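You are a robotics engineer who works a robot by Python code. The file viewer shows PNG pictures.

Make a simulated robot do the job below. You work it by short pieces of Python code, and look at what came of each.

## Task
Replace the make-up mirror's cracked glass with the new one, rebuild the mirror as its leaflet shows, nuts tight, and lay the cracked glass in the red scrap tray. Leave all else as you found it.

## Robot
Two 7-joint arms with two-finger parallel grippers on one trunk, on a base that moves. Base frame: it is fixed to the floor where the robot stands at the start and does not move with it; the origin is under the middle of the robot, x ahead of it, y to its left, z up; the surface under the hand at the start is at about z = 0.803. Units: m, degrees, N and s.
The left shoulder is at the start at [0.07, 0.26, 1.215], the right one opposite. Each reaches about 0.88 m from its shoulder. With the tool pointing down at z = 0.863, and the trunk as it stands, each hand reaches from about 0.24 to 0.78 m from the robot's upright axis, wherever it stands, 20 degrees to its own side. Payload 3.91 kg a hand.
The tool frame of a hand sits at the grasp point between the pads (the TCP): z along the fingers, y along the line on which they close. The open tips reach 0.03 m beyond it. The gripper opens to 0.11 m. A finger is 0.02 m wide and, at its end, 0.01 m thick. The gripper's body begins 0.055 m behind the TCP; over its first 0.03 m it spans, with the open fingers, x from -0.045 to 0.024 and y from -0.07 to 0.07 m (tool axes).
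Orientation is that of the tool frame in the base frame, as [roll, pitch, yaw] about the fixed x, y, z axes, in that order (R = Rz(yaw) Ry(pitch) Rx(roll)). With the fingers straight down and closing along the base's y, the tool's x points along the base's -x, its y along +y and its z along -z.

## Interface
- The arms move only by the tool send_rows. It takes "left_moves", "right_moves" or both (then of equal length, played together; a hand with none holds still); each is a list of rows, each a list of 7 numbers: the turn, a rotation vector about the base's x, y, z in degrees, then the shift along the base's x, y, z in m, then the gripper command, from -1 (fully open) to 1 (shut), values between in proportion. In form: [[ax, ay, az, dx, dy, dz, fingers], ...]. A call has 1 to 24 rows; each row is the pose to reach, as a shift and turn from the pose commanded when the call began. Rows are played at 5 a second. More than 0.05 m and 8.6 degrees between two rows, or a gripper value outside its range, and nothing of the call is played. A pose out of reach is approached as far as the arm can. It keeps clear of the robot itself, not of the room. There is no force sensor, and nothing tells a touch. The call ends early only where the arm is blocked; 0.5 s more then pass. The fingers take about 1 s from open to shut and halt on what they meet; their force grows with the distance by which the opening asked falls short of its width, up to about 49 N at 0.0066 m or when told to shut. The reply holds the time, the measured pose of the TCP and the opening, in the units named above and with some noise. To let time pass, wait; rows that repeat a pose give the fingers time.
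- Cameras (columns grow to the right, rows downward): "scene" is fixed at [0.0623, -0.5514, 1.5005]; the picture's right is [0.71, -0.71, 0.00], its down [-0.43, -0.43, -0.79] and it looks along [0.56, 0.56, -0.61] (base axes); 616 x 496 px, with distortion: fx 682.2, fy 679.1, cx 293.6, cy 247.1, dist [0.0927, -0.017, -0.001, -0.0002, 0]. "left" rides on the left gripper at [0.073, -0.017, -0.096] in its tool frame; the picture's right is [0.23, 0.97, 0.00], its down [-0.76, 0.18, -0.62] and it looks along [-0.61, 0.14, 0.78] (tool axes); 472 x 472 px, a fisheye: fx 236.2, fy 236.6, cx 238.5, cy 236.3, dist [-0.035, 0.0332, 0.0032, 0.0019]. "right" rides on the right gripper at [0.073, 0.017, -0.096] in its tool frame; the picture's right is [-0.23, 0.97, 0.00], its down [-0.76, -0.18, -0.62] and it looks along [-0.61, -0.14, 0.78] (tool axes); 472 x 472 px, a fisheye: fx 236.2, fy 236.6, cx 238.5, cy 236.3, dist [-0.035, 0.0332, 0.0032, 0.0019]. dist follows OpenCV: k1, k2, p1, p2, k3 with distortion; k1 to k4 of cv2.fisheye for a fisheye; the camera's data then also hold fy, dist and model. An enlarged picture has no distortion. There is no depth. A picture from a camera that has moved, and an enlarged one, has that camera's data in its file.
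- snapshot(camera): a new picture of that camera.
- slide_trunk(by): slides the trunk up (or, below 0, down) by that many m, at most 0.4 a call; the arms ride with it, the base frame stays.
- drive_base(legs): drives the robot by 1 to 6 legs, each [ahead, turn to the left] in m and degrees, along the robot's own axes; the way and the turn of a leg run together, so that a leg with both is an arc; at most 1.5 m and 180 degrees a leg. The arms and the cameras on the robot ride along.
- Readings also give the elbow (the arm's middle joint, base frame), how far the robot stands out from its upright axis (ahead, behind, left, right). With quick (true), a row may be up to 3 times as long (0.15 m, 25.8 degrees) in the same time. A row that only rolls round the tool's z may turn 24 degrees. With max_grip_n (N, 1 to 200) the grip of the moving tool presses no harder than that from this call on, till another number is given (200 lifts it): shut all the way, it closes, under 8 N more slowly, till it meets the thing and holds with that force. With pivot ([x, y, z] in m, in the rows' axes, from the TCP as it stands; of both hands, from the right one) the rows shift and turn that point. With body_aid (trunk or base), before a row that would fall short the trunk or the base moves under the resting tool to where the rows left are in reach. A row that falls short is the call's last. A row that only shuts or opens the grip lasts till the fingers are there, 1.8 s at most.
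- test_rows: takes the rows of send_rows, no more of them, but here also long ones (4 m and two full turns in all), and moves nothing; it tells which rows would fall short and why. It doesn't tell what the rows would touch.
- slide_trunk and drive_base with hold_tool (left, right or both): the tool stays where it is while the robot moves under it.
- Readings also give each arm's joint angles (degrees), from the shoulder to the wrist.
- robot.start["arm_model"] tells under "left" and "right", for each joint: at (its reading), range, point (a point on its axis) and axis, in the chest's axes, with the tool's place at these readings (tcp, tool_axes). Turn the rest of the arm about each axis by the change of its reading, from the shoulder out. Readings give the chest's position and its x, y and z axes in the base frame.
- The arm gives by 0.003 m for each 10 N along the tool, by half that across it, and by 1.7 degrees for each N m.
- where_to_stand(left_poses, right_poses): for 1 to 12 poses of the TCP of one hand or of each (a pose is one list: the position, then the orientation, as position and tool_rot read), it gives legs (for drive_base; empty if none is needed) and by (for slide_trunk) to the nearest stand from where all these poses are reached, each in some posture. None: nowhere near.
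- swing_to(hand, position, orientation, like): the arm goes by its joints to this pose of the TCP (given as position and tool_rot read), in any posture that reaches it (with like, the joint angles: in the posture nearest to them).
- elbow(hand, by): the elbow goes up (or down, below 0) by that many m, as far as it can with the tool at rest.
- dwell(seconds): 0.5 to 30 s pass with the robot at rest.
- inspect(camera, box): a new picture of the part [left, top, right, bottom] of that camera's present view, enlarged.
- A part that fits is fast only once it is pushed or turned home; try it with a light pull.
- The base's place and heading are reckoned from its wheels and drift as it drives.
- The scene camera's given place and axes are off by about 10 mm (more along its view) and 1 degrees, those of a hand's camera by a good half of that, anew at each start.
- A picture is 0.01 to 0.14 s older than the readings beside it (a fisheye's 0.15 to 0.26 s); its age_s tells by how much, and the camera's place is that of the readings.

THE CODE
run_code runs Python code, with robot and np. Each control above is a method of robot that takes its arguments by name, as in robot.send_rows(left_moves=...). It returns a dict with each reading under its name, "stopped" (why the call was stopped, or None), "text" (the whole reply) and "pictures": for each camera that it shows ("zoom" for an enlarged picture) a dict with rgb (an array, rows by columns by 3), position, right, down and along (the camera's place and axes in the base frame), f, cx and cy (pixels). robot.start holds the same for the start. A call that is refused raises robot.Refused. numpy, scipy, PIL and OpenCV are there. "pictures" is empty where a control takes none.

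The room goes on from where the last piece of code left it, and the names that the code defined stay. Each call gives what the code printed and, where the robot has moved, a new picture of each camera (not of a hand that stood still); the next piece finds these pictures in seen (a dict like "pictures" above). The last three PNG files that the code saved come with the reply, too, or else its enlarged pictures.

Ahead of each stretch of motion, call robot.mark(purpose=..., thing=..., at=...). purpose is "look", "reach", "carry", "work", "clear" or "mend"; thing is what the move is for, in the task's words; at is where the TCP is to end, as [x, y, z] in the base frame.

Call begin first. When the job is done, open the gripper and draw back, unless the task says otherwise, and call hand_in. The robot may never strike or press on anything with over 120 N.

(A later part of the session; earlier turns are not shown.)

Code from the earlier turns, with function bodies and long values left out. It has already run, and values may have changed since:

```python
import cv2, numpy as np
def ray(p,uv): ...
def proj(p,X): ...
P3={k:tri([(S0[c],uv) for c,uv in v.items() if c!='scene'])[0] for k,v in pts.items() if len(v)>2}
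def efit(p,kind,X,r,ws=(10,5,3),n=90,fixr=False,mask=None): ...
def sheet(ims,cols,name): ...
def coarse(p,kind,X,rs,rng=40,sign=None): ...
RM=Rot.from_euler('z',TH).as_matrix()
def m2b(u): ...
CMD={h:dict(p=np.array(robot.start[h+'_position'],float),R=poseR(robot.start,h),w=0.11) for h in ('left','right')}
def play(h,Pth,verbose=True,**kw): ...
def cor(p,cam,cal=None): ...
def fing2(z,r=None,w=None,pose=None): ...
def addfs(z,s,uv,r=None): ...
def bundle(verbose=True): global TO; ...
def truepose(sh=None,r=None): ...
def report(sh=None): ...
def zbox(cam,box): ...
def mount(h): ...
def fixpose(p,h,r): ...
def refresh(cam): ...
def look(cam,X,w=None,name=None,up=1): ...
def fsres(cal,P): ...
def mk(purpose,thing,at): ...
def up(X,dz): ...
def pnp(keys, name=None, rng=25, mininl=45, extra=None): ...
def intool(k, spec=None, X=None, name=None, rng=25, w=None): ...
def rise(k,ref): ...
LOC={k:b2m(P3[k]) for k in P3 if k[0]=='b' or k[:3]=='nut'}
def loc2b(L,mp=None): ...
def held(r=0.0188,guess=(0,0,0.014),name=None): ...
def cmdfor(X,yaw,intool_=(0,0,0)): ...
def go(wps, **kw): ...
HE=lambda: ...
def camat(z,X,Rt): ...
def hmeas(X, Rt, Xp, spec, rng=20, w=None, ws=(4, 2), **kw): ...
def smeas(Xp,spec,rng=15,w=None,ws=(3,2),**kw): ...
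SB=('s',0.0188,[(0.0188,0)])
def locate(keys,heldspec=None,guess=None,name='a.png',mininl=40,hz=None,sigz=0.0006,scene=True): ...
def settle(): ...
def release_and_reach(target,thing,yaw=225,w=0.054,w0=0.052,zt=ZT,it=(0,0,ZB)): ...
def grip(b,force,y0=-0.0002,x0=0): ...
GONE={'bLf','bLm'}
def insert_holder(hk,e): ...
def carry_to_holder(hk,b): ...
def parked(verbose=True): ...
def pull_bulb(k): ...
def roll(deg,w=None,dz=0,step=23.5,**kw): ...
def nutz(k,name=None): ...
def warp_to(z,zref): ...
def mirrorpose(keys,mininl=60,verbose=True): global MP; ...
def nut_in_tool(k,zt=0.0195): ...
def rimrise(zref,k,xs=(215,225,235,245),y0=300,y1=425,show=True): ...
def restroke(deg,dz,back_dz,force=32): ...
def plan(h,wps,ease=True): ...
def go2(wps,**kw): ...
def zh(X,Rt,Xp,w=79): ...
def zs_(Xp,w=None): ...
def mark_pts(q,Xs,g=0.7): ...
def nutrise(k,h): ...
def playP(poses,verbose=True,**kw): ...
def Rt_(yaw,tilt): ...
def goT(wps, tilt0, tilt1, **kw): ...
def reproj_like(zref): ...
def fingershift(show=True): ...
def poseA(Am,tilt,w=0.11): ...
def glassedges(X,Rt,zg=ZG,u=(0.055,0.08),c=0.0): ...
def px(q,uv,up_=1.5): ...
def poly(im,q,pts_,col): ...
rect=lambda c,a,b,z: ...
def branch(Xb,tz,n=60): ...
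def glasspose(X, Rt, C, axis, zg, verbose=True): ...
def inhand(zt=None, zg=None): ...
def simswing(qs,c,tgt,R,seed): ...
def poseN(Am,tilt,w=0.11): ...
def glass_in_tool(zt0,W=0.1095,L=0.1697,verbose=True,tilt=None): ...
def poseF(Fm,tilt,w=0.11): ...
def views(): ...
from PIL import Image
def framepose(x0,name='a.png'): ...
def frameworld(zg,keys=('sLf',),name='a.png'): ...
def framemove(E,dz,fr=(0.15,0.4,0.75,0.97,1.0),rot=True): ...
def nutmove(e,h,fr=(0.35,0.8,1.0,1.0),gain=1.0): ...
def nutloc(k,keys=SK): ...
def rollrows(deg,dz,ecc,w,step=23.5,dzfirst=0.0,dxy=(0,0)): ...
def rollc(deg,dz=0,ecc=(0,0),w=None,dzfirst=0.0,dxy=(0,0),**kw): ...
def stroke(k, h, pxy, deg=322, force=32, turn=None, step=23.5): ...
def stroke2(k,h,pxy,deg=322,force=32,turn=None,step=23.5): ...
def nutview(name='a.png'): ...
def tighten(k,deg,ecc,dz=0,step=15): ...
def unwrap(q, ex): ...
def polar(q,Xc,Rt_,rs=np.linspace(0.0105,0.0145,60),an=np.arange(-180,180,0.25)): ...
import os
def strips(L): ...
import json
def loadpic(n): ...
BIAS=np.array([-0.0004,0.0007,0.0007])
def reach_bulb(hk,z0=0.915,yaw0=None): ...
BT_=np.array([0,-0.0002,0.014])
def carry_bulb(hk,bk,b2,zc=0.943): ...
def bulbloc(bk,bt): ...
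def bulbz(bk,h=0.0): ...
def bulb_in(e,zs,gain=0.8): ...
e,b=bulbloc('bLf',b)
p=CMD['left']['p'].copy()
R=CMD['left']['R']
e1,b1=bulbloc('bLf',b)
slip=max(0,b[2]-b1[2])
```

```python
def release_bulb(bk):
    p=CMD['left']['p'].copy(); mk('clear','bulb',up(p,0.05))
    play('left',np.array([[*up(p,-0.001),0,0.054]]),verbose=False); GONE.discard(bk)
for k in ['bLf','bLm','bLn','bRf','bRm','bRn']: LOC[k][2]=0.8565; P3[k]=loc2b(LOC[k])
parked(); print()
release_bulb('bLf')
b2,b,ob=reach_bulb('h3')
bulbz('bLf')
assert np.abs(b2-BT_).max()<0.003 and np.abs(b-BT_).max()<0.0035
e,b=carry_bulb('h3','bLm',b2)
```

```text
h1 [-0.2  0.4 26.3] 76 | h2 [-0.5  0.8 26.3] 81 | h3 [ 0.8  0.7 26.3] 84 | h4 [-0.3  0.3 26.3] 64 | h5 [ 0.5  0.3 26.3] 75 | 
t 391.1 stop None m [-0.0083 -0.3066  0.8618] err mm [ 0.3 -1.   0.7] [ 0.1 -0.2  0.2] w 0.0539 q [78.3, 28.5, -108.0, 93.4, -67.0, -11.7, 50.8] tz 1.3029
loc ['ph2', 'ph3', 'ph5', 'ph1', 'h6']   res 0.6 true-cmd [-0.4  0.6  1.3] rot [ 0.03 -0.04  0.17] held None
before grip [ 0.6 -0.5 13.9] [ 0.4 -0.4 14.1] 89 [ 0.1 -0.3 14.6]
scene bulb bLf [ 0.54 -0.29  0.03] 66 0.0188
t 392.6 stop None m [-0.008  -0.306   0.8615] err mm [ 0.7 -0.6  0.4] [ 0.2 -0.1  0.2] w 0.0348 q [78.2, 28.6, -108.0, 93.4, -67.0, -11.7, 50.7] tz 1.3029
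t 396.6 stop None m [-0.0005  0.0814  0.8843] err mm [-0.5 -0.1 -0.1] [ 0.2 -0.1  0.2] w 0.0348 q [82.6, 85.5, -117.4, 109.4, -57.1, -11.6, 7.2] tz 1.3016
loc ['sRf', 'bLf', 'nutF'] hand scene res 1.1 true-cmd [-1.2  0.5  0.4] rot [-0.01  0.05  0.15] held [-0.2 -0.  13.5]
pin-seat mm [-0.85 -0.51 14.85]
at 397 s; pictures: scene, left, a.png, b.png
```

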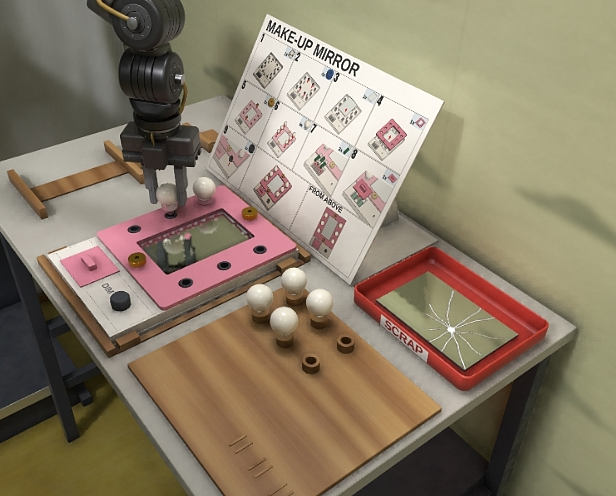

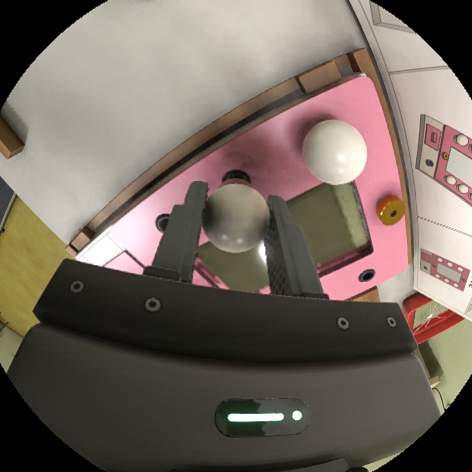

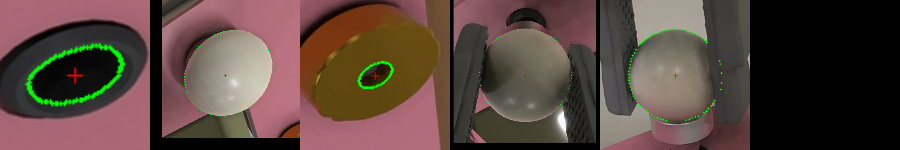

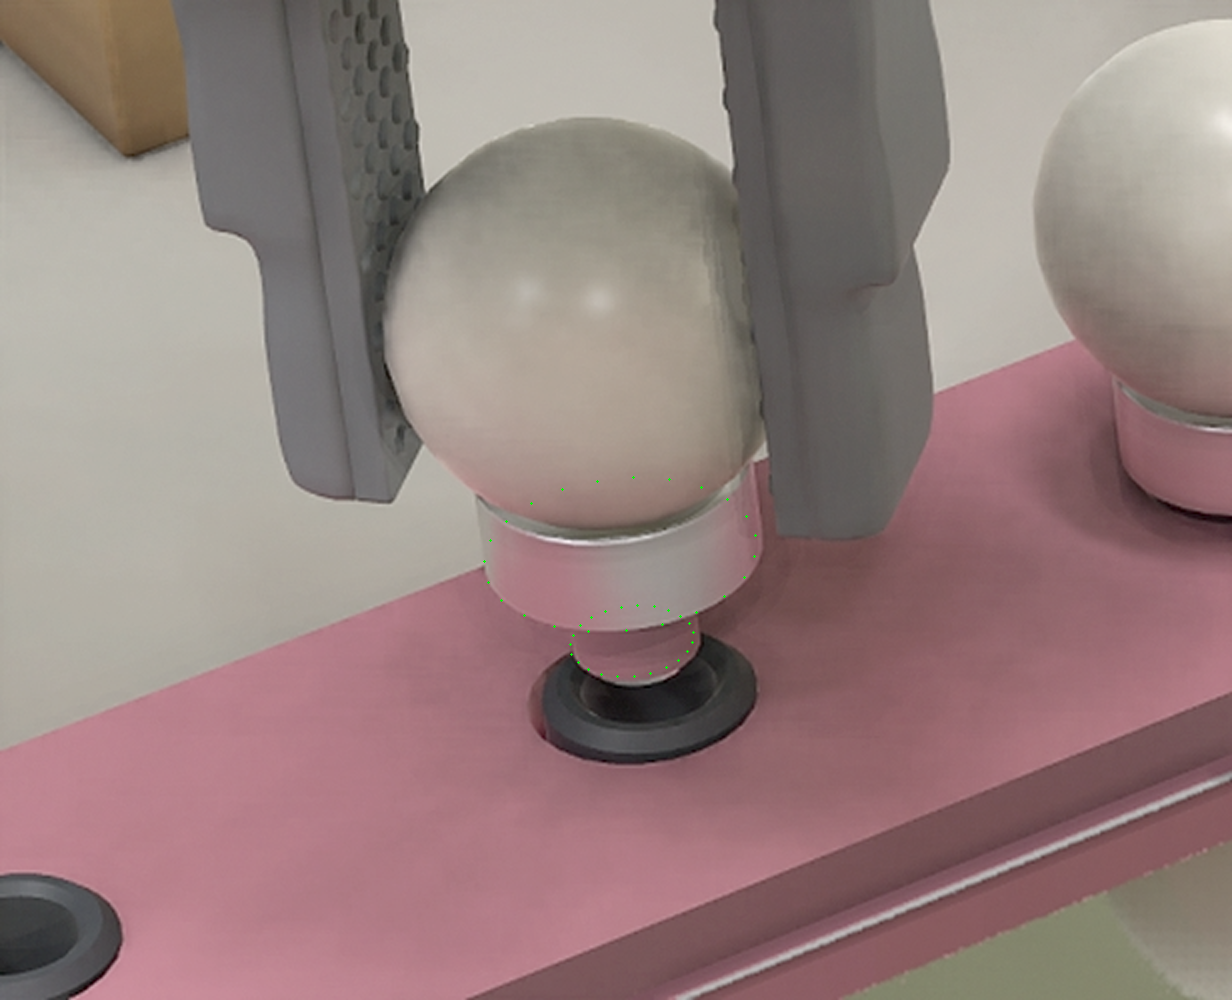

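```python
def freekeys(bk): return ['s'+k[1:] for k in GONE if k!=bk]+['nutN','nutF']
def seat_bulb(bk,b):
    mirrorpose(freekeys(bk)+[k for k in ['bLf','bLm','bLn','bRf','bRm','bRn'] if k not in GONE][:0])
    e,b=bulbloc(bk,b)
    assert np.abs(e[:2]).max()<0.0025 and 0.012<e[2]<0.017
    mk('work','bulb',up(CMD['left']['p'],-e[2]))
    bulb_in(e,[e[2]-0.0015,0.0112,0.0075,0.003,-0.002,-0.006,-0.006,-0.002,0.0022,0.0022])
    e2,b2=bulbloc(bk,b); z=bulbz(bk)
    return z
z=seat_bulb('bLm',b)
```

```text
mirror shift mm [-0.4   0.05] deg -0.154 res 0.06999999999999999 ['sRn', 'sLn', 'sRf', 'sRm', 'nutN', 'nutF']
loc ['sRf', 'bLf', 'nutF'] hand scene res 1.1 true-cmd [-1.1  0.   0.3] rot [-0.01 -0.09  0.07] held [-0.2 -0.2 13.1]
pin-seat mm [-1.06 -0.37 15.08]
t 398.9 stop None m [-0.0006  0.0818  0.8702] err mm [-1.5  0.2 -1.3] [ 0.3 -0.2  0.3] w 0.0348 q [80.2, 84.3, -117.9, 108.0, -54.1, -12.1, 6.8] tz 1.3016
loc ['bLf', 'nutF'] hand scene res 2.6 true-cmd [-0.8  0.3 -1.5] rot [0.08 0.01 0.14] held [-0.5 -0.1 13.3]
pin-seat mm [-0.23  0.08  0.25]
scene bulb bLm [-0.29  0.14  0.11] 56 0.01879
at 399 s; pictures: scene, left, a.png, b.png
```

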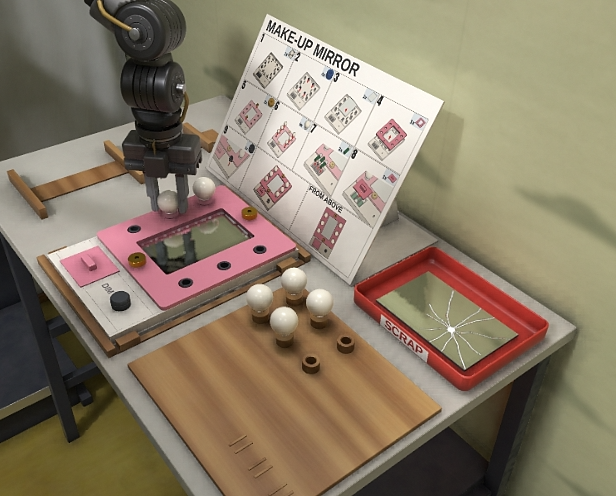

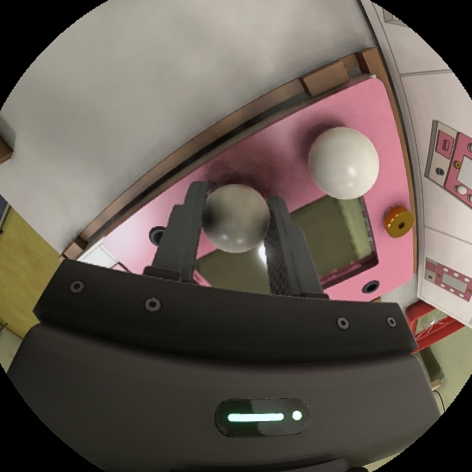

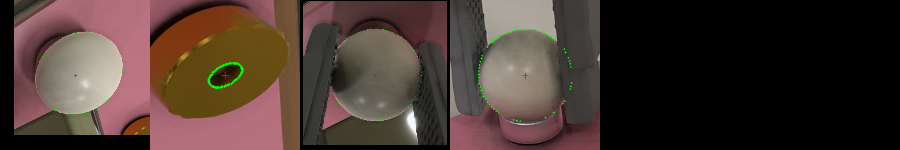

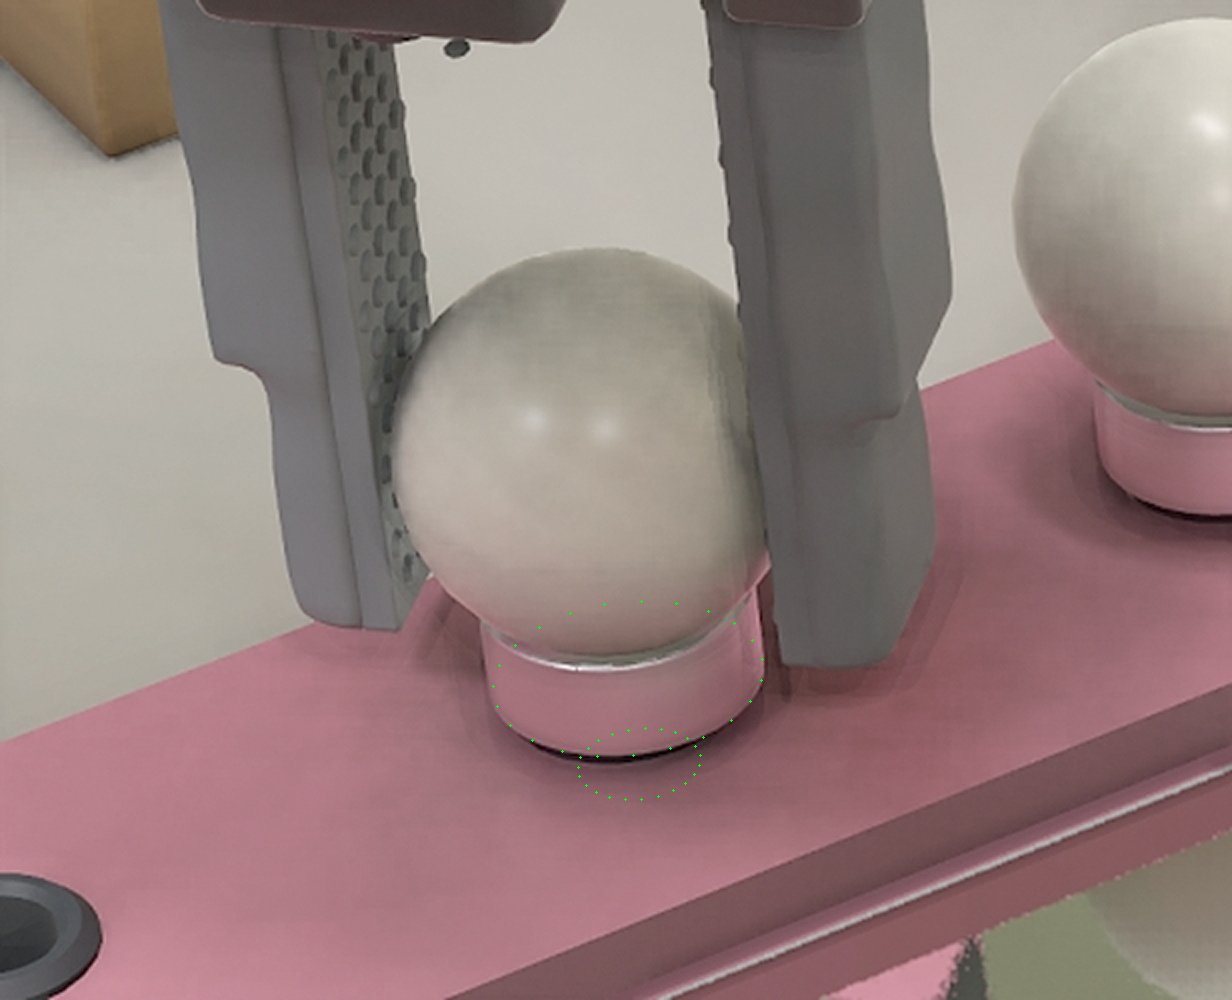

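```python
def do_bulb(prev,hk,bk,zc=0.943):
    global BIAS
    BIAS=np.array([-0.0006,0.0005,0.0011])
    parked(False); release_bulb(prev)
    b2,b,ob=reach_bulb(hk)
    mirrorpose(freekeys('')); bulbz(prev)
    assert np.abs(b2-BT_).max()<0.003 and np.abs(b-BT_).max()<0.0035
    BIAS=np.array([-0.0012,0.0001,0.0008])
    e,b=carry_bulb(hk,bk,b2,zc)
    return b
b=do_bulb('bLm','h5','bLn')
z=seat_bulb('bLn',b)
```

```text
t 403.3 stop None m [ 0.0509 -0.2473  0.8611] err mm [-0.1  0.7  0.5] [ 0.1 -0.2 -0.2] w 0.054 q [80.8, 36.3, -111.0, 89.2, -63.6, -7.1, 38.8] tz 1.2978
loc ['ph5', 'ph4', 'ph1', 'h3', 'h6']   res 0.8 true-cmd [-0.5  0.9  1.3] rot [ 0.03  0.09 -0.23] held None
before grip [ 0.1 -0.1 13.7] [-0.  -0.1 13.8] 89 [-0.3  0.1 14.2]
mirror shift mm [-0.54  0.3 ] deg -0.095 res 0.08 ['sRn', 'sLn', 'sRf', 'sRm', 'nutN', 'nutF']
scene bulb bLm [ 0.01 -0.    0.13] 66 0.01889
t 404.9 stop None m [ 0.0512 -0.2486  0.8605] err mm [ 0.1 -0.3 -0.1] [ 0.2 -0.1 -0.2] w 0.035 q [80.7, 36.2, -110.9, 89.2, -63.7, -7.2, 38.9] tz 1.2978
t 408.7 stop None m [-0.0653  0.0818  0.8841] err mm [-0.3 -0.1  0.2] [ 0.2 -0.1 -0.2] w 0.035 q [78.5, 90.9, -116.2, 122.3, -57.0, -19.0, 11.8] tz 1.2966
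loc ['sRf', 'sRm', 'bLf', 'bLm', 'nutN', 'nutF'] hand scene res 3.0 true-cmd [-1.3  0.1  1.7] rot [ 0.26 -0.06 -0.27] held [ 0.1 -0.1 13.2]
pin-seat mm [ 0.11  0.16 15.88]
mirror shift mm [-0.55  0.27] deg -0.082 res 0.05 ['sRn', 'sRf', 'sRm', 'nutN', 'nutF']
loc ['sRf', 'sRm', 'bLf', 'bLm', 'nutN', 'nutF'] hand scene res 3.3 true-cmd [-1.3 -0.   1.7] rot [ 0.25 -0.06 -0.26] held [ 0.1 -0.1 13.2]
pin-seat mm [ 0.14  0.15 15.9 ]
t 410.7 stop None m [-0.0646  0.082   0.8682] err mm [ 0.5  0.  -2. ] [ 0.1 -0.2 -0.2] w 0.035 q [76.0, 89.4, -117.4, 120.4, -53.0, -19.9, 10.5] tz 1.2962
loc ['bLf', 'bLm', 'nutF'] hand scene res 2.0 true-cmd [-1.1 -0.5 -1.9] rot [ 0.   -0.12 -0.24] held [ 0.7 -0.1 12.1]
pin-seat mm [ 0.65 -0.32 -0.26]
scene bulb bLn [ 0.71 -0.28 -0.42] 46 0.01917
at 411 s; pictures: scene, left, a.png, b.png
```

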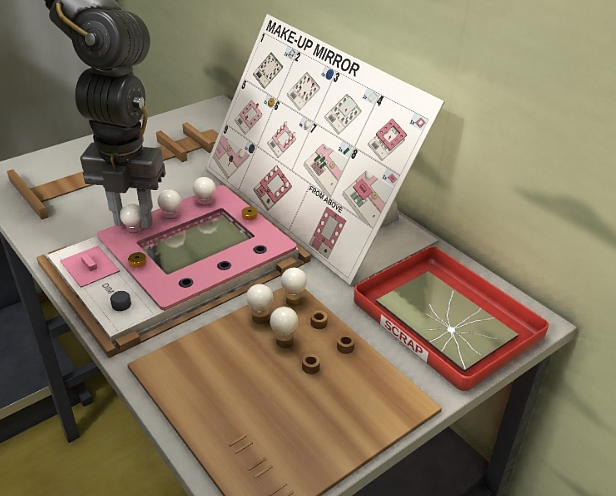

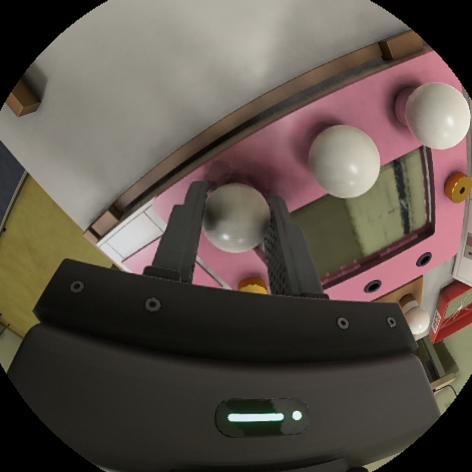

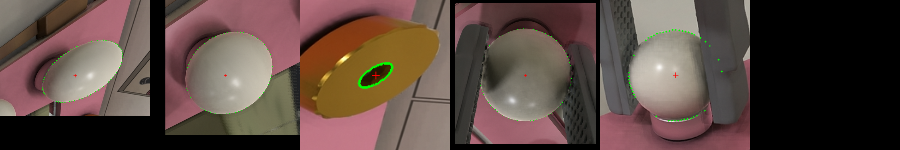

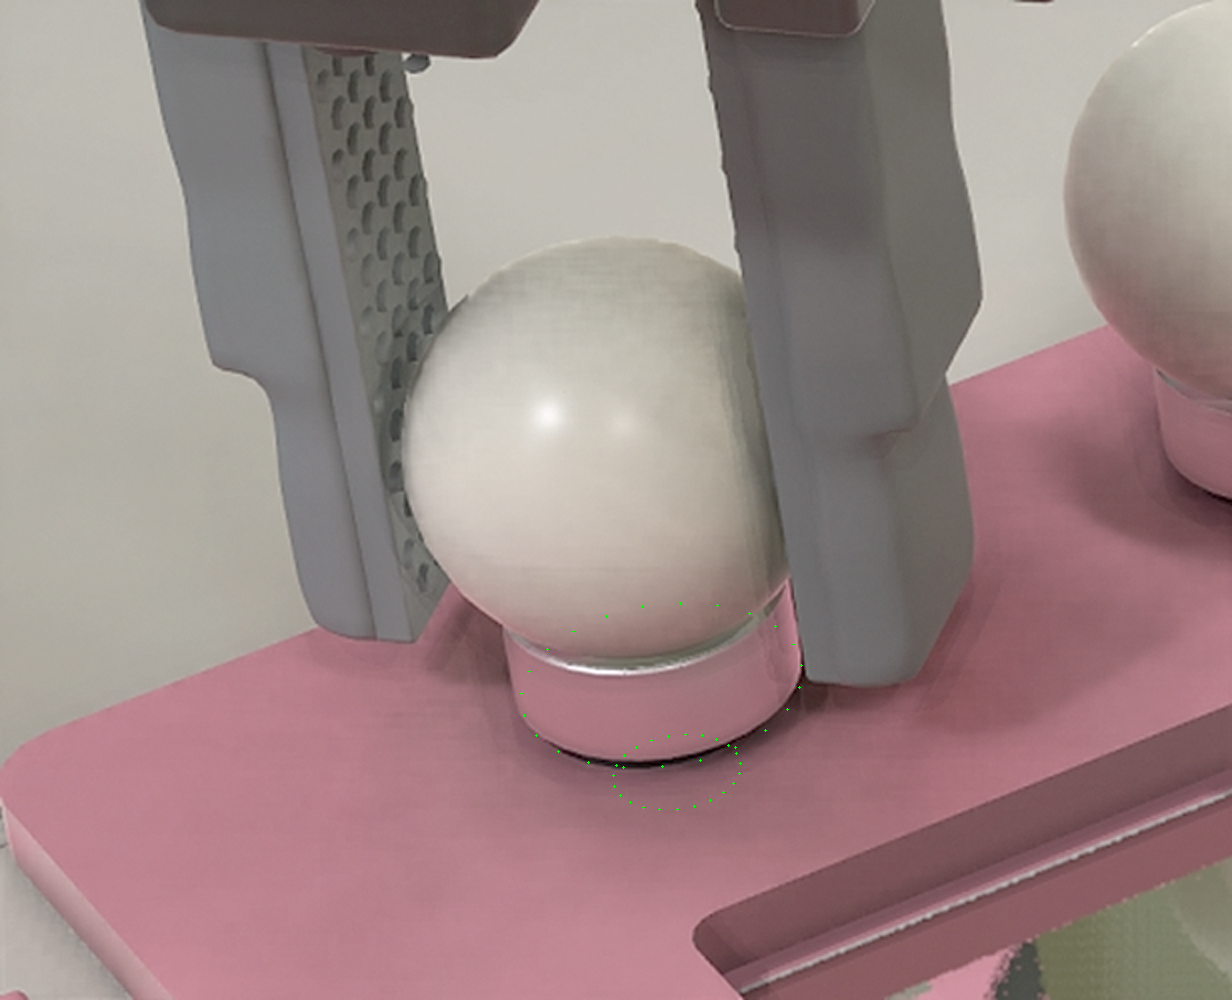

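```python
b=do_bulb('bLn','h4','bRf',zc=0.912)
z=seat_bulb('bRf',b)
```

```text
t 415.4 stop None m [ 0.051  -0.1899  0.8612] err mm [0.7 0.1 0.5] [ 0.1 -0.2 -0.2] w 0.0538 q [80.5, 44.7, -111.4, 95.1, -62.7, -9.2, 35.6] tz 1.2964
loc ['ph4', 'h5']   res 0.8 true-cmd [-0.5  0.6  0.7] rot [ 0.01  0.09 -0.21] held None
before grip [-0.1 -0.3 13.7] [ 0.1 -0.3 13.2] 90 [-0.1 -0.2 13.6]
mirror shift mm [-0.03  0.31] deg -0.083 res 0.04 ['sRn', 'sRm', 'nutN', 'nutF']
scene bulb bLn [-0.07  0.03  0.21] 67 0.01888
t 417.0 stop None m [ 0.0505 -0.1894  0.8617] err mm [0.3 0.6 1. ] [ 0.2  0.1 -0.1] w 0.0347 q [80.5, 44.9, -111.3, 95.2, -62.7, -9.0, 35.7] tz 1.2964
t 419.0 stop None m [ 0.0663 -0.0819  0.8828] err mm [-0.8  0.1 -0.5] [ 0.   0.1 -0.1] w 0.0347 q [83.7, 60.1, -113.5, 99.1, -61.8, -7.4, 24.1] tz 1.3002
loc ['sRn', 'nutN', 'nutF'] hand  res 0.4 true-cmd [-0.4  1.1  2. ] rot [ 0.02  0.19 -0.1 ] held [ 0.2 -0.2 13.3]
pin-seat mm [ 0.74  1.19 15.52]
mirror shift mm [-0.01  0.31] deg -0.088 res 0.05 ['sRn', 'sRm', 'nutN', 'nutF']
loc ['sRn', 'nutN', 'nutF'] hand  res 0.4 true-cmd [-0.4  1.1  2. ] rot [ 0.02  0.19 -0.11] held [ 0.2 -0.2 13.2]
pin-seat mm [ 0.77  1.2  15.58]
t 421.1 stop None m [ 0.067  -0.0824  0.8691] err mm [ 0.6  0.4 -0.8] [ 0.1 -0.  -0.1] w 0.0347 q [81.6, 59.2, -113.4, 97.9, -60.2, -8.3, 23.6] tz 1.2999
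loc ['sRn', 'nutN', 'nutF'] hand  res 0.6 true-cmd [-0.7  0.9 -0. ] rot [ 0.08 -0.11 -0.13] held [ 0.4 -0.3 12.5]
pin-seat mm [0.17 0.24 0.91]
scene bulb bRf [ 0.01 -0.01  0.04] 51 0.01895
at 421 s; pictures: scene, left, a.png, b.png
```

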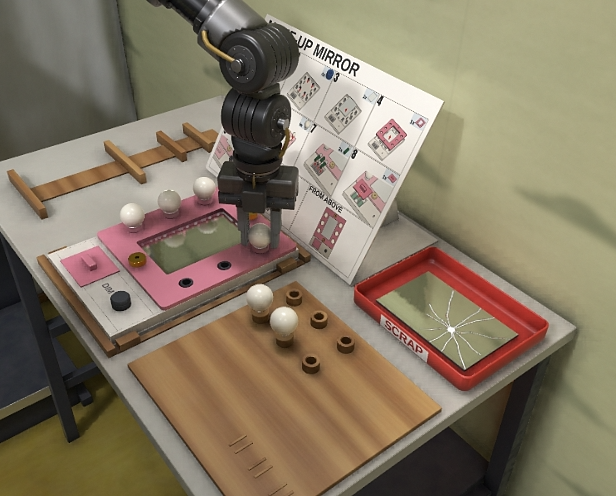

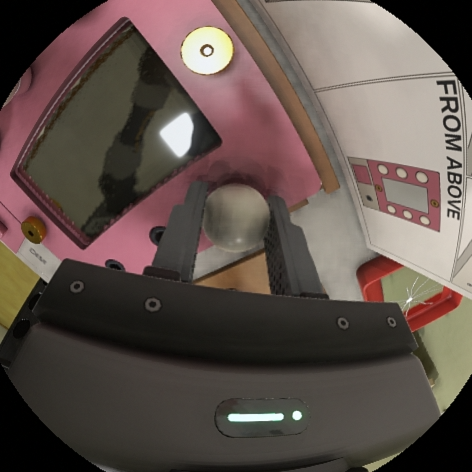

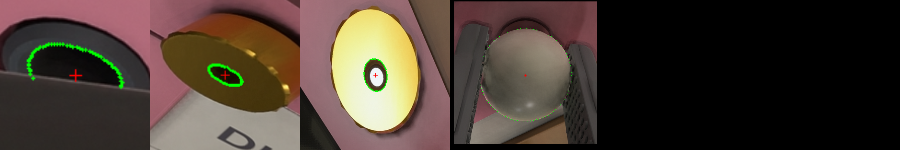

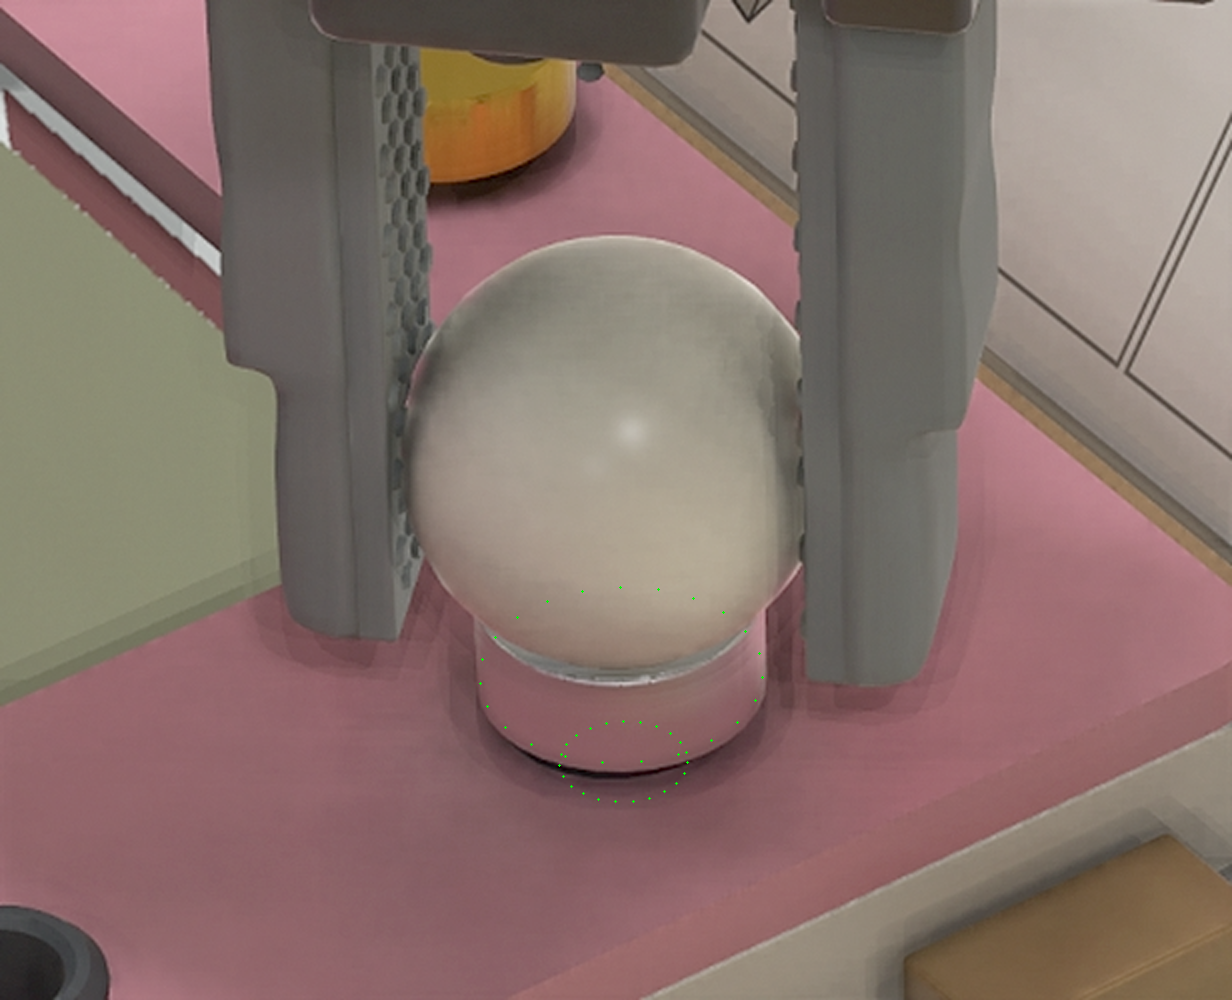

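```python
fs=sorted(os.listdir('pics')); names=sorted([f[:-5] for f in fs if f.endswith('zoom.json')],key=lambda s:int(s.split('_')[0]))[-50:]
for n in names:
    j=json.load(open(f'pics/{n}.json'))
    if np.linalg.norm(np.array(j['position'])-[0.0623,-0.5514,1.5005])>0.01: continue
    q=loadpic(n); q['cam']='scene'; qc=cor(q,'scene'); uv=proj(qc,P3['bRf'])
    if 200<uv[0]<420 and 150<uv[1]<380:
        best=None
        for h in (0.0,0.015):
            X1=coarse(qc,'s',up(P3['bRf'],h),SB[2],20); ft=efit(qc,'s',X1,0.0188,ws=(3,2))
            if ft and (best is None or ft['inl']>best['inl']): best=ft
        ft=best; d=ray(qc,ft['uv'])[0]; o=qc['position']; S=P3['bRf']; t=((S-o)[:2]@d[:2])/(d[:2]@d[:2]); print(n,int(q['f']),((o+t*d-S)@RM*1e3).round(2),ft['inl'],round(ft['r'],5))
```

```text
2086_zoom 4124 [ 3.28 -2.22  5.47] 25 0.01885
2100_zoom 4084 [-0.24  0.16 13.65] 39 0.01933
2101_zoom 6008 [ 0.33 -0.22 14.61] 60 0.01885
2111_zoom 4084 [ 0.3  -0.2  14.67] 58 0.01888
2112_zoom 6008 [ 0.34 -0.23 14.61] 61 0.01886
2121_zoom 4124 [ 0.05 -0.03  0.07] 53 0.01894
2122_zoom 6008 [ 0.09 -0.06  0.01] 48 0.01892
2123_zoom 4096 [ 0.01 -0.01  0.04] 51 0.01895
at 421 s; pictures: none, as the robot has not moved
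```

```python
p=CMD['left']['p'].copy(); R=CMD['left']['R']
mk('work','bulb',up(p,0.0015))
playP([(up(p,0.0015),R,0.0)]*2); settle()
e2,b2=bulbloc('bRf',b); z=bulbz('bRf')
```

```text
t 421.6 stop None m [ 0.067  -0.0825  0.8691] err mm [ 0.6  0.3 -2.3] [ 0.   0.  -0.1] w 0.0347 q [81.5, 59.3, -113.3, 98.0, -60.2, -8.3, 23.5] tz 1.3
loc ['nutF'] hand scene res 2.6 true-cmd [-0.7  0.8 -1.1] rot [ 0.04 -0.04 -0.1 ] held [-0.2 -0.1 13.4]
pin-seat mm [-0.17 -0.4   0.44]
scene bulb bRf [ 0.36 -0.24 -0.31] 27 0.0191
at 422 s; pictures: scene, a.png, b.png
```

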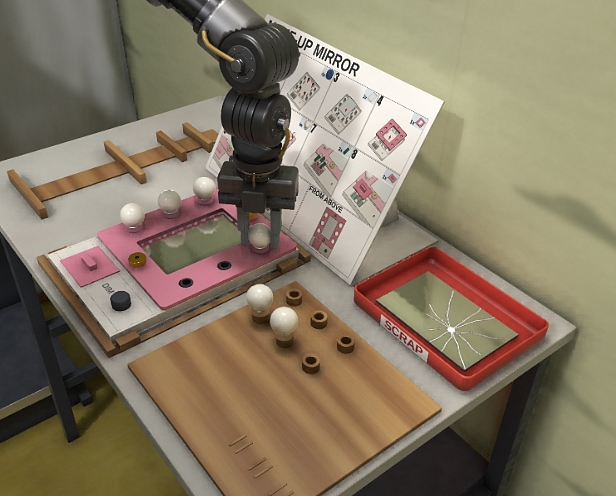

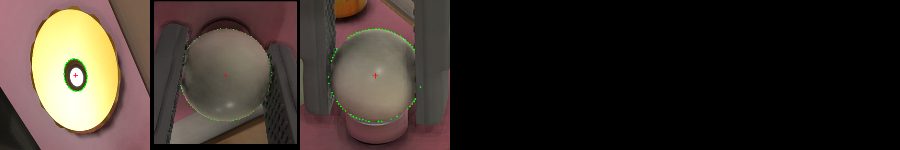

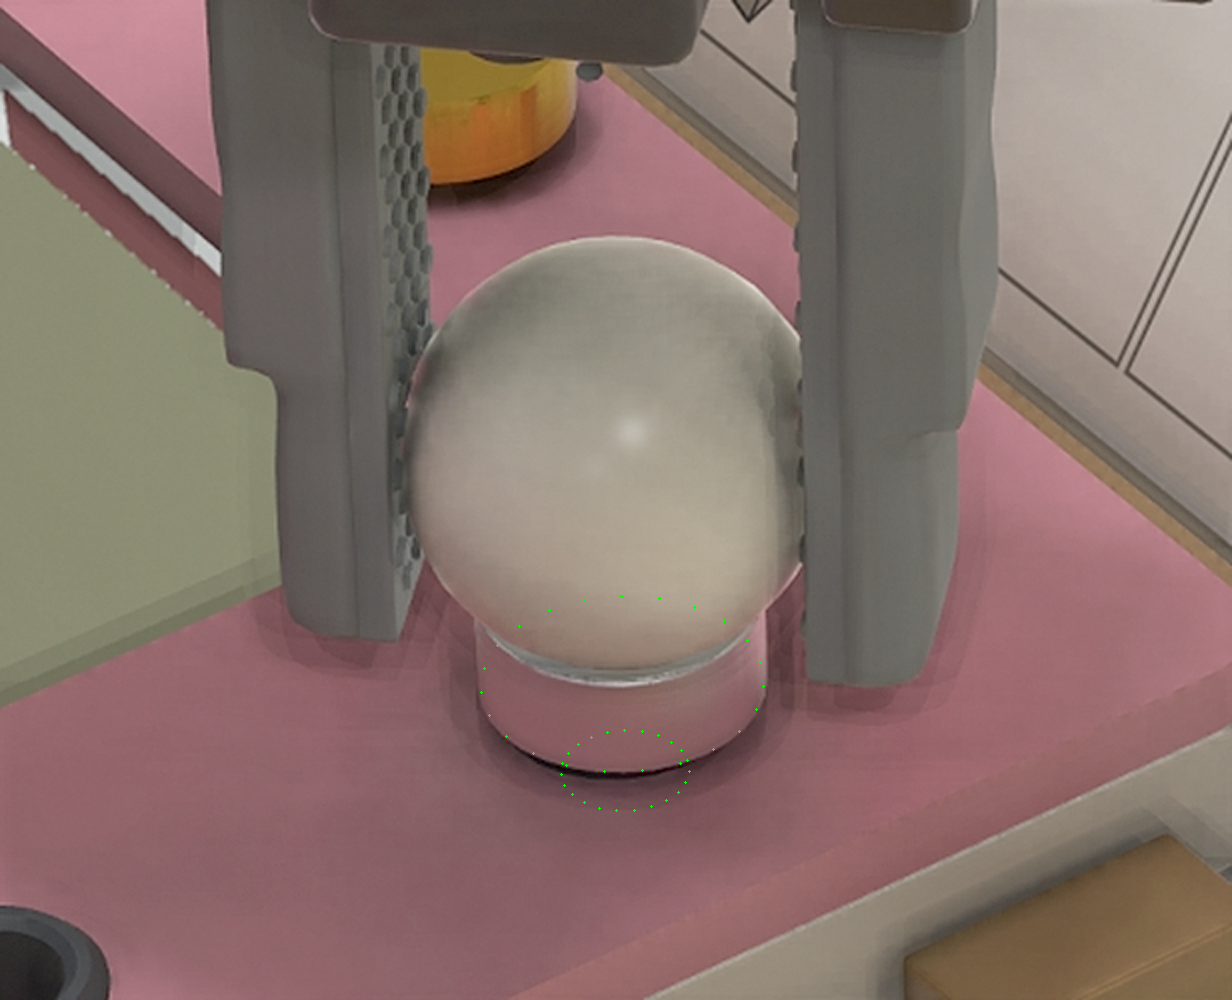

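```python
def seat_bulb(bk,b):
    mirrorpose(freekeys(bk))
    e,b=bulbloc(bk,b)
    assert np.abs(e[:2]).max()<0.0025 and 0.012<e[2]<0.017
    mk('work','bulb',up(CMD['left']['p'],-e[2]))
    bulb_in(e,[e[2]-0.0015,0.0112,0.0075,0.003,-0.002,-0.006,-0.006,-0.0015,0.003,0.003])
    e2,b2=bulbloc(bk,b); z=bulbz(bk)
    return z
b=do_bulb('bRf','h1','bRm',zc=0.912)
z=seat_bulb('bRm',b)
```

```text
t 425.2 stop None m [-0.0094 -0.1905  0.861 ] err mm [ 0.1 -0.6  0.3] [ 0.   0.  -0.1] w 0.0539 q [78.5, 45.3, -111.6, 107.0, -63.4, -16.1, 45.6] tz 1.3025
loc ['ph2', 'ph1', 'h4', 'h5', 'h6']   res 1.0 true-cmd [-0.7  0.   0.8] rot [-0.08  0.05 -0.11] held None
before grip [ 0.6 -0.5 13.4] [ 0.8 -0.5 13.2] 88 [ 0.4 -0.5 13.7]
mirror shift mm [0.06 0.22] deg -0.068 res 0.02 ['sRn', 'nutN']
scene bulb bRf [ 4.22 -2.87  2.52] 21 0.01865
t 426.8 stop None m [-0.0094 -0.1902  0.8614] err mm [-0.  -0.6  0.7] [ 0.1  0.1 -0.1] w 0.0347 q [78.5, 45.3, -111.5, 107.1, -63.6, -16.1, 45.7] tz 1.3025
t 428.7 stop None m [ 0.0002 -0.0819  0.8843] err mm [-1.1  0.1  0.9] [ 0.1  0.1 -0.1] w 0.0347 q [80.9, 62.8, -112.6, 113.3, -63.0, -15.6, 33.9] tz 1.3028
loc ['bRf', 'nutN'] hand scene res 4.4 true-cmd [-1.  -0.2  3.1] rot [ 0.21  0.04 -0.09] held [-0.3 -0.1 14.6]
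pin-seat mm [ 0.03 -0.34 15.46]
mirror shift mm [0.07 0.21] deg -0.074 res 0.01 ['sRn', 'nutN']
loc ['sRn', 'bRf', 'nutN'] hand scene res 3.9 true-cmd [-1.  -0.   3.4] rot [ 0.06  0.04 -0.08] held [-0.4  0.  14.8]
pin-seat mm [ 0.02 -0.47 15.46]
t 430.9 stop None m [ 0.0011 -0.0826  0.8696] err mm [-0.4 -1.1 -1.4] [-0.1 -0.1  0. ] w 0.0347 q [78.6, 62.2, -112.4, 111.8, -61.0, -16.7, 32.7] tz 1.3024
loc ['bRf', 'nutN'] hand scene res 1.1 true-cmd [-1.4 -0.5 -1.1] rot [-0.05 -0.07 -0.12] held [ 0.4 -0.2 13.2]
pin-seat mm [ 0.18 -0.01  0.23]
scene bulb bRm [ 0.11 -0.06  0.23] 51 0.01892
at 431 s; pictures: scene, left, a.png, b.png
```

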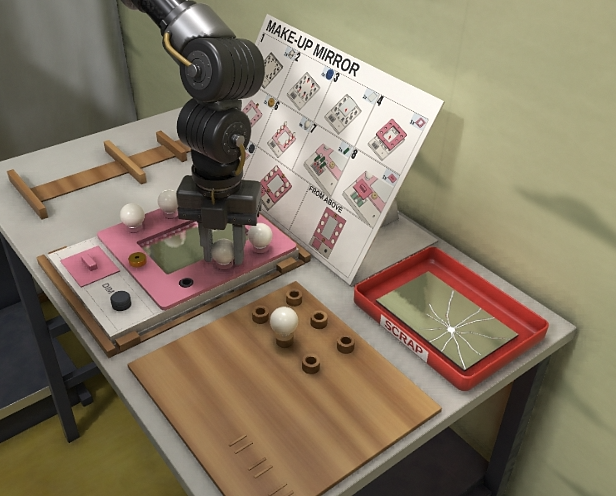

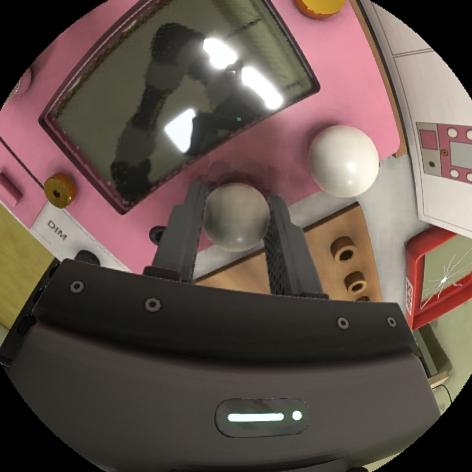

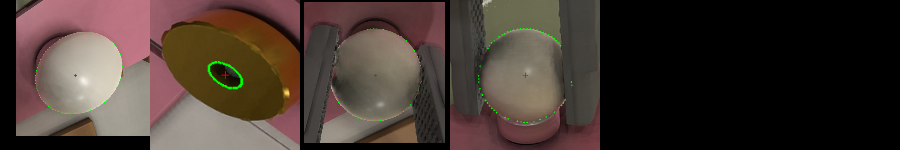

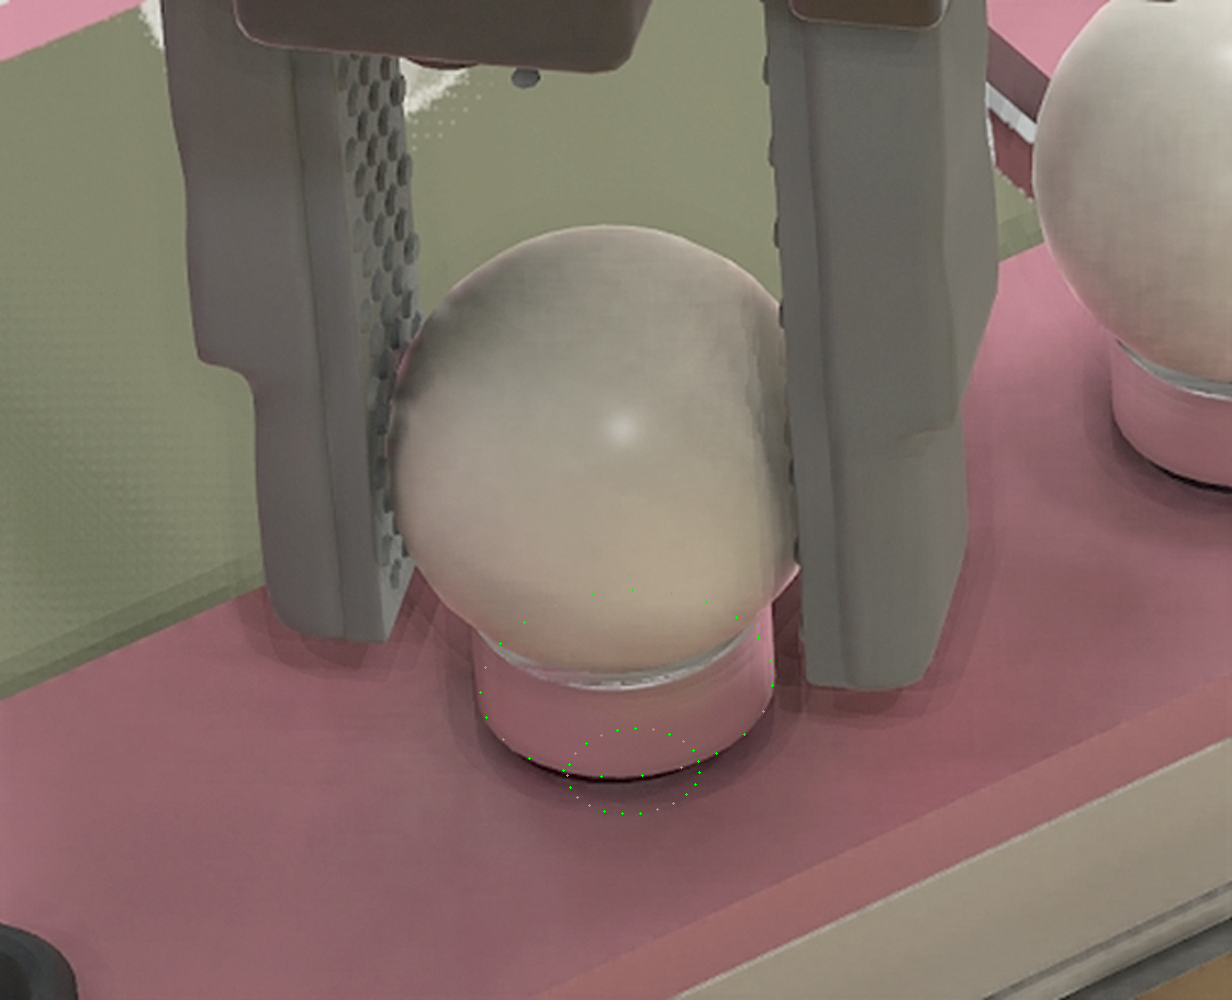

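```python
def freekeys(bk): return ['s'+k[1:] for k in GONE if k!=bk]+['nutN','nutF']+[k for k in ['bLf','bLm','bLn','bRf','bRm','bRn'] if k not in GONE]
_mp=mirrorpose
def mirrorpose(keys,**kw):
    try: _mp(keys,**kw)
    except Exception as ex: print('mirrorpose skipped',ex)
b=do_bulb('bRm','h2','bRn',zc=0.915)
z=seat_bulb('bRn',b)
```

```text
t 434.3 stop None m [-0.0091 -0.2472  0.8617] err mm [0.8 0.1 1. ] [-0.  -0.  -0.1] w 0.0537 q [78.2, 36.9, -109.7, 101.2, -65.2, -14.4, 49.1] tz 1.3033
loc ['ph2', 'h1', 'h3', 'h4', 'h5', 'h6']   res 1.0 true-cmd [-0.4  0.8  1. ] rot [-0.08 -0.06 -0.05] held None
before grip [-0.5 -0.2 14. ] [-0.1 -0.2 13.4] 89 [-0.4 -0.2 13.9]
mirror shift mm [0.34 0.63] deg -0.032 res 0.2 ['sRn', 'nutN', 'nutF', 'bLf', 'bLm', 'bLn', 'bRm']
scene bulb bRm [-0.  0. -0.] 85 0.01892
t 435.8 stop None m [-0.0093 -0.2474  0.8614] err mm [0.8 0.1 0.7] [-0.  -0.  -0.1] w 0.0349 q [78.2, 36.9, -109.7, 101.2, -65.3, -14.4, 49.1] tz 1.3033
t 438.3 stop None m [-0.0645 -0.0811  0.8863] err mm [-0.1  0.4  2.7] [-0.  -0.  -0.1] w 0.0349 q [79.6, 63.0, -114.7, 126.3, -64.1, -23.5, 45.2] tz 1.2991
loc ['bRf', 'bRm', 'nutN'] hand scene res 0.7 true-cmd [-0.5  0.5  1.9] rot [ 0.   -0.21 -0.03] held [-0.1 -0.1 12.9]
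pin-seat mm [ 0.93  0.27 16.17]
mirror shift mm [0.28 0.58] deg 0.001 res 0.16999999999999998 ['nutN', 'nutF', 'bRf', 'bRm']
loc ['bRf', 'bRm', 'nutN'] hand scene res 1.6 true-cmd [-0.5  0.3  1.8] rot [ 0.08 -0.24  0.01] held [-0.  -0.2 12.6]
pin-seat mm [ 0.9   0.36 16.35]
t 440.3 stop None m [-0.0649 -0.0814  0.8689] err mm [ 0.2  0.2 -1.4] [-0.1 -0.1 -0.1] w 0.0349 q [76.8, 62.4, -114.6, 124.4, -61.9, -25.1, 43.3] tz 1.3002
loc ['bRf', 'bRm', 'nutN'] hand scene res 1.6 true-cmd [-0.5  0.2 -1.7] rot [-0.06 -0.15 -0.08] held [ 0.1 -0.2 11.8]
pin-seat mm [ 0.24 -0.06  0.27]
scene bulb bRn [ 0.06 -0.03  0.13] 57 0.01892
at 440 s; pictures: scene, left, a.png, b.png
```

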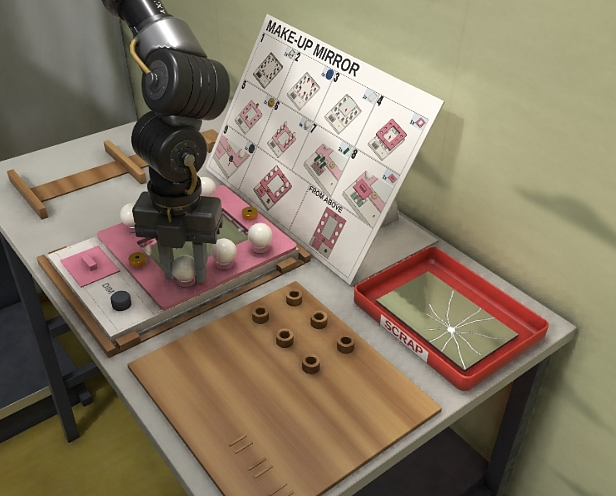

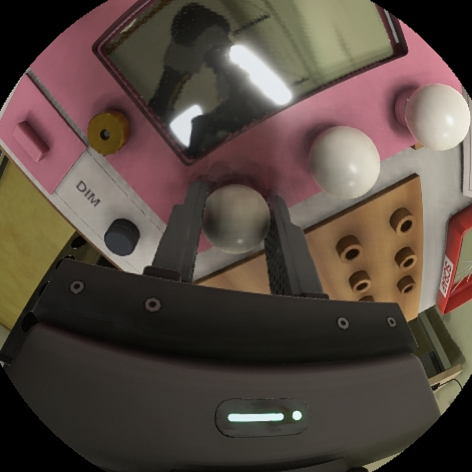

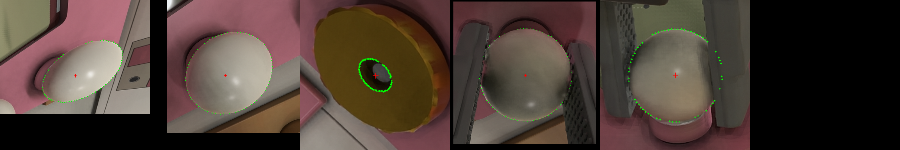

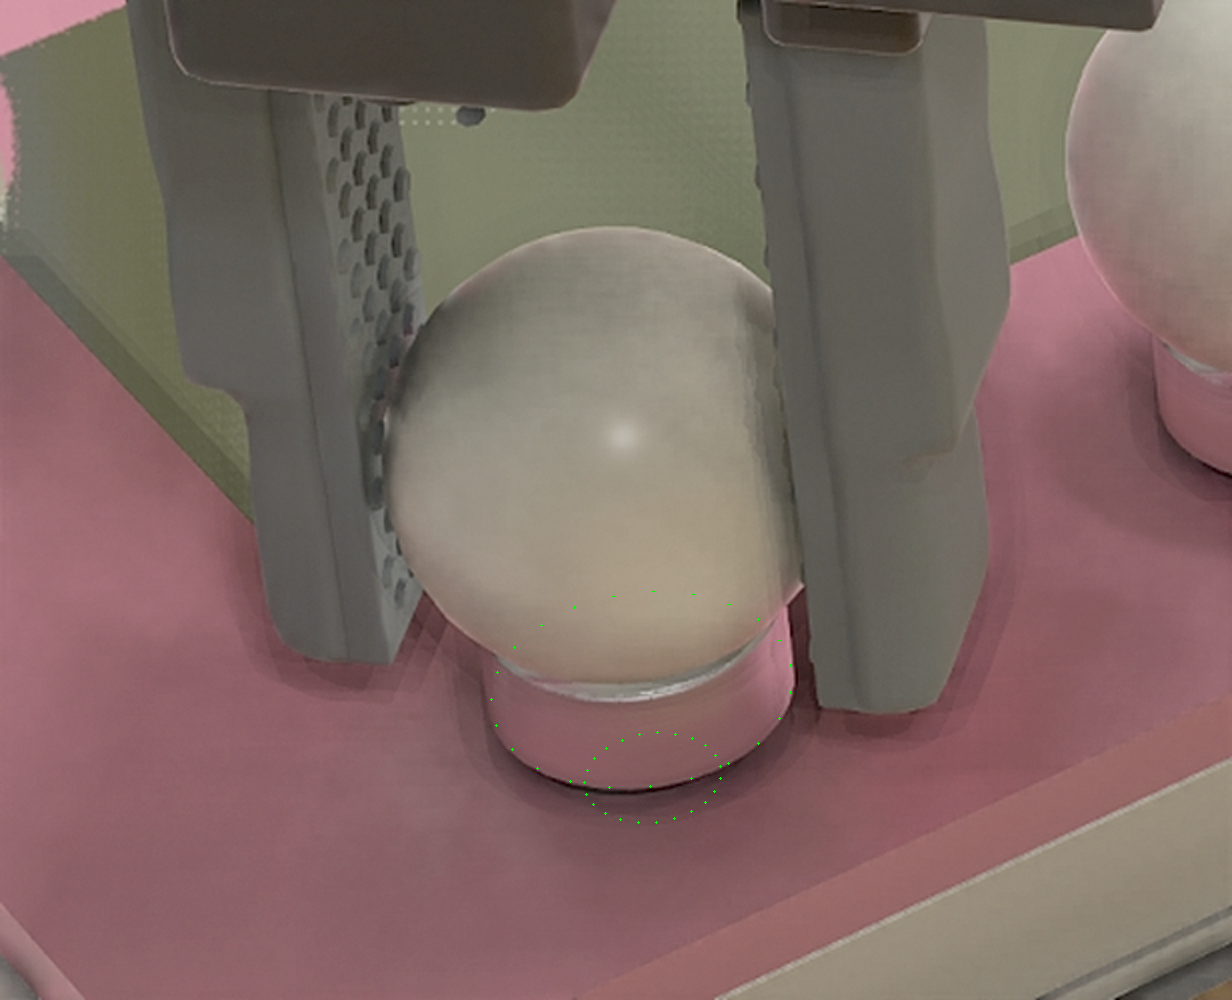

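```python
p=CMD['left']['p'].copy(); end=m2b([-0.15,0.03,1.01])
wps=[dict(p=up(p,0.016),w=0.054,v=0.016),dict(p=[p[0],p[1],0.945],w=0.054,v=0.03,b=0.02),dict(p=end,w=0.11,v=0.035)]
go(wps,dry=True)
mk('clear','bulb',end)
play('left',np.array([[*up(p,-0.001),0,0.054]]),verbose=False); GONE.discard('bRn')
go(wps); settle()
mirrorpose(freekeys(''))
for k in ['bLf','bLm','bLn','bRf','bRm','bRn']: bulbz(k)
for k in ('nutN','nutF'): nutrise(k,0)
Image.fromarray(zs_(m2b([-0.03,0,0.83]),300)['rgb']).resize((1232,1000)).save('a.png')
s=robot.snapshot(camera='scene')['pictures']['scene']['rgb']
sheet([robot.start['pictures']['scene']['rgb'],s],2,'c.png')
```

```text
11 rows
left hand would fall short: row 7, 8, 9, 10, 11 (row 7: joint 3, 4 at its end (1 is at the shoulder); short by 0.007 m and 0.0 degrees; the last pose is in reach with the trunk moved by 0.1 m; with body_aid the robot looks for a place from which the rows are in reach)
t 443.4 stop None m [-0.1021 -0.0343  0.9746] err mm [ 38.  -70.6 -35.4] [ 0.   0.1 -0.1] w 0.082 q [90.3, 75.0, -111.2, 144.4, -77.4, -16.8, 53.7] tz 1.3054
mirror shift mm [0.35 0.63] deg -0.019 res 0.19 ['nutN', 'nutF', 'bLf', 'bLn', 'bRf', 'bRm', 'bRn']
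scene bulb bLf [-0.01  0.01  0.1 ] 76 0.01882
scene bulb bLm [ 0.06 -0.03  0.2 ] 48 0.01883
scene bulb bLn [-0.04  0.02  0.08] 73 0.0189
scene bulb bRf [ 0.01 -0.01  0.04] 75 0.01888
scene bulb bRm [-0.01  0.01 -0.05] 79 0.01891
scene bulb bRn [ 0.04 -0.02  0.05] 84 0.0189
scene nut [-0.07  0.03 -0.1 ] 90 0.00335
scene nut [ 0.02 -0.01 -0.14] 90 0.00332
at 443 s; pictures: scene, left, b.png, a.png, c.png
```

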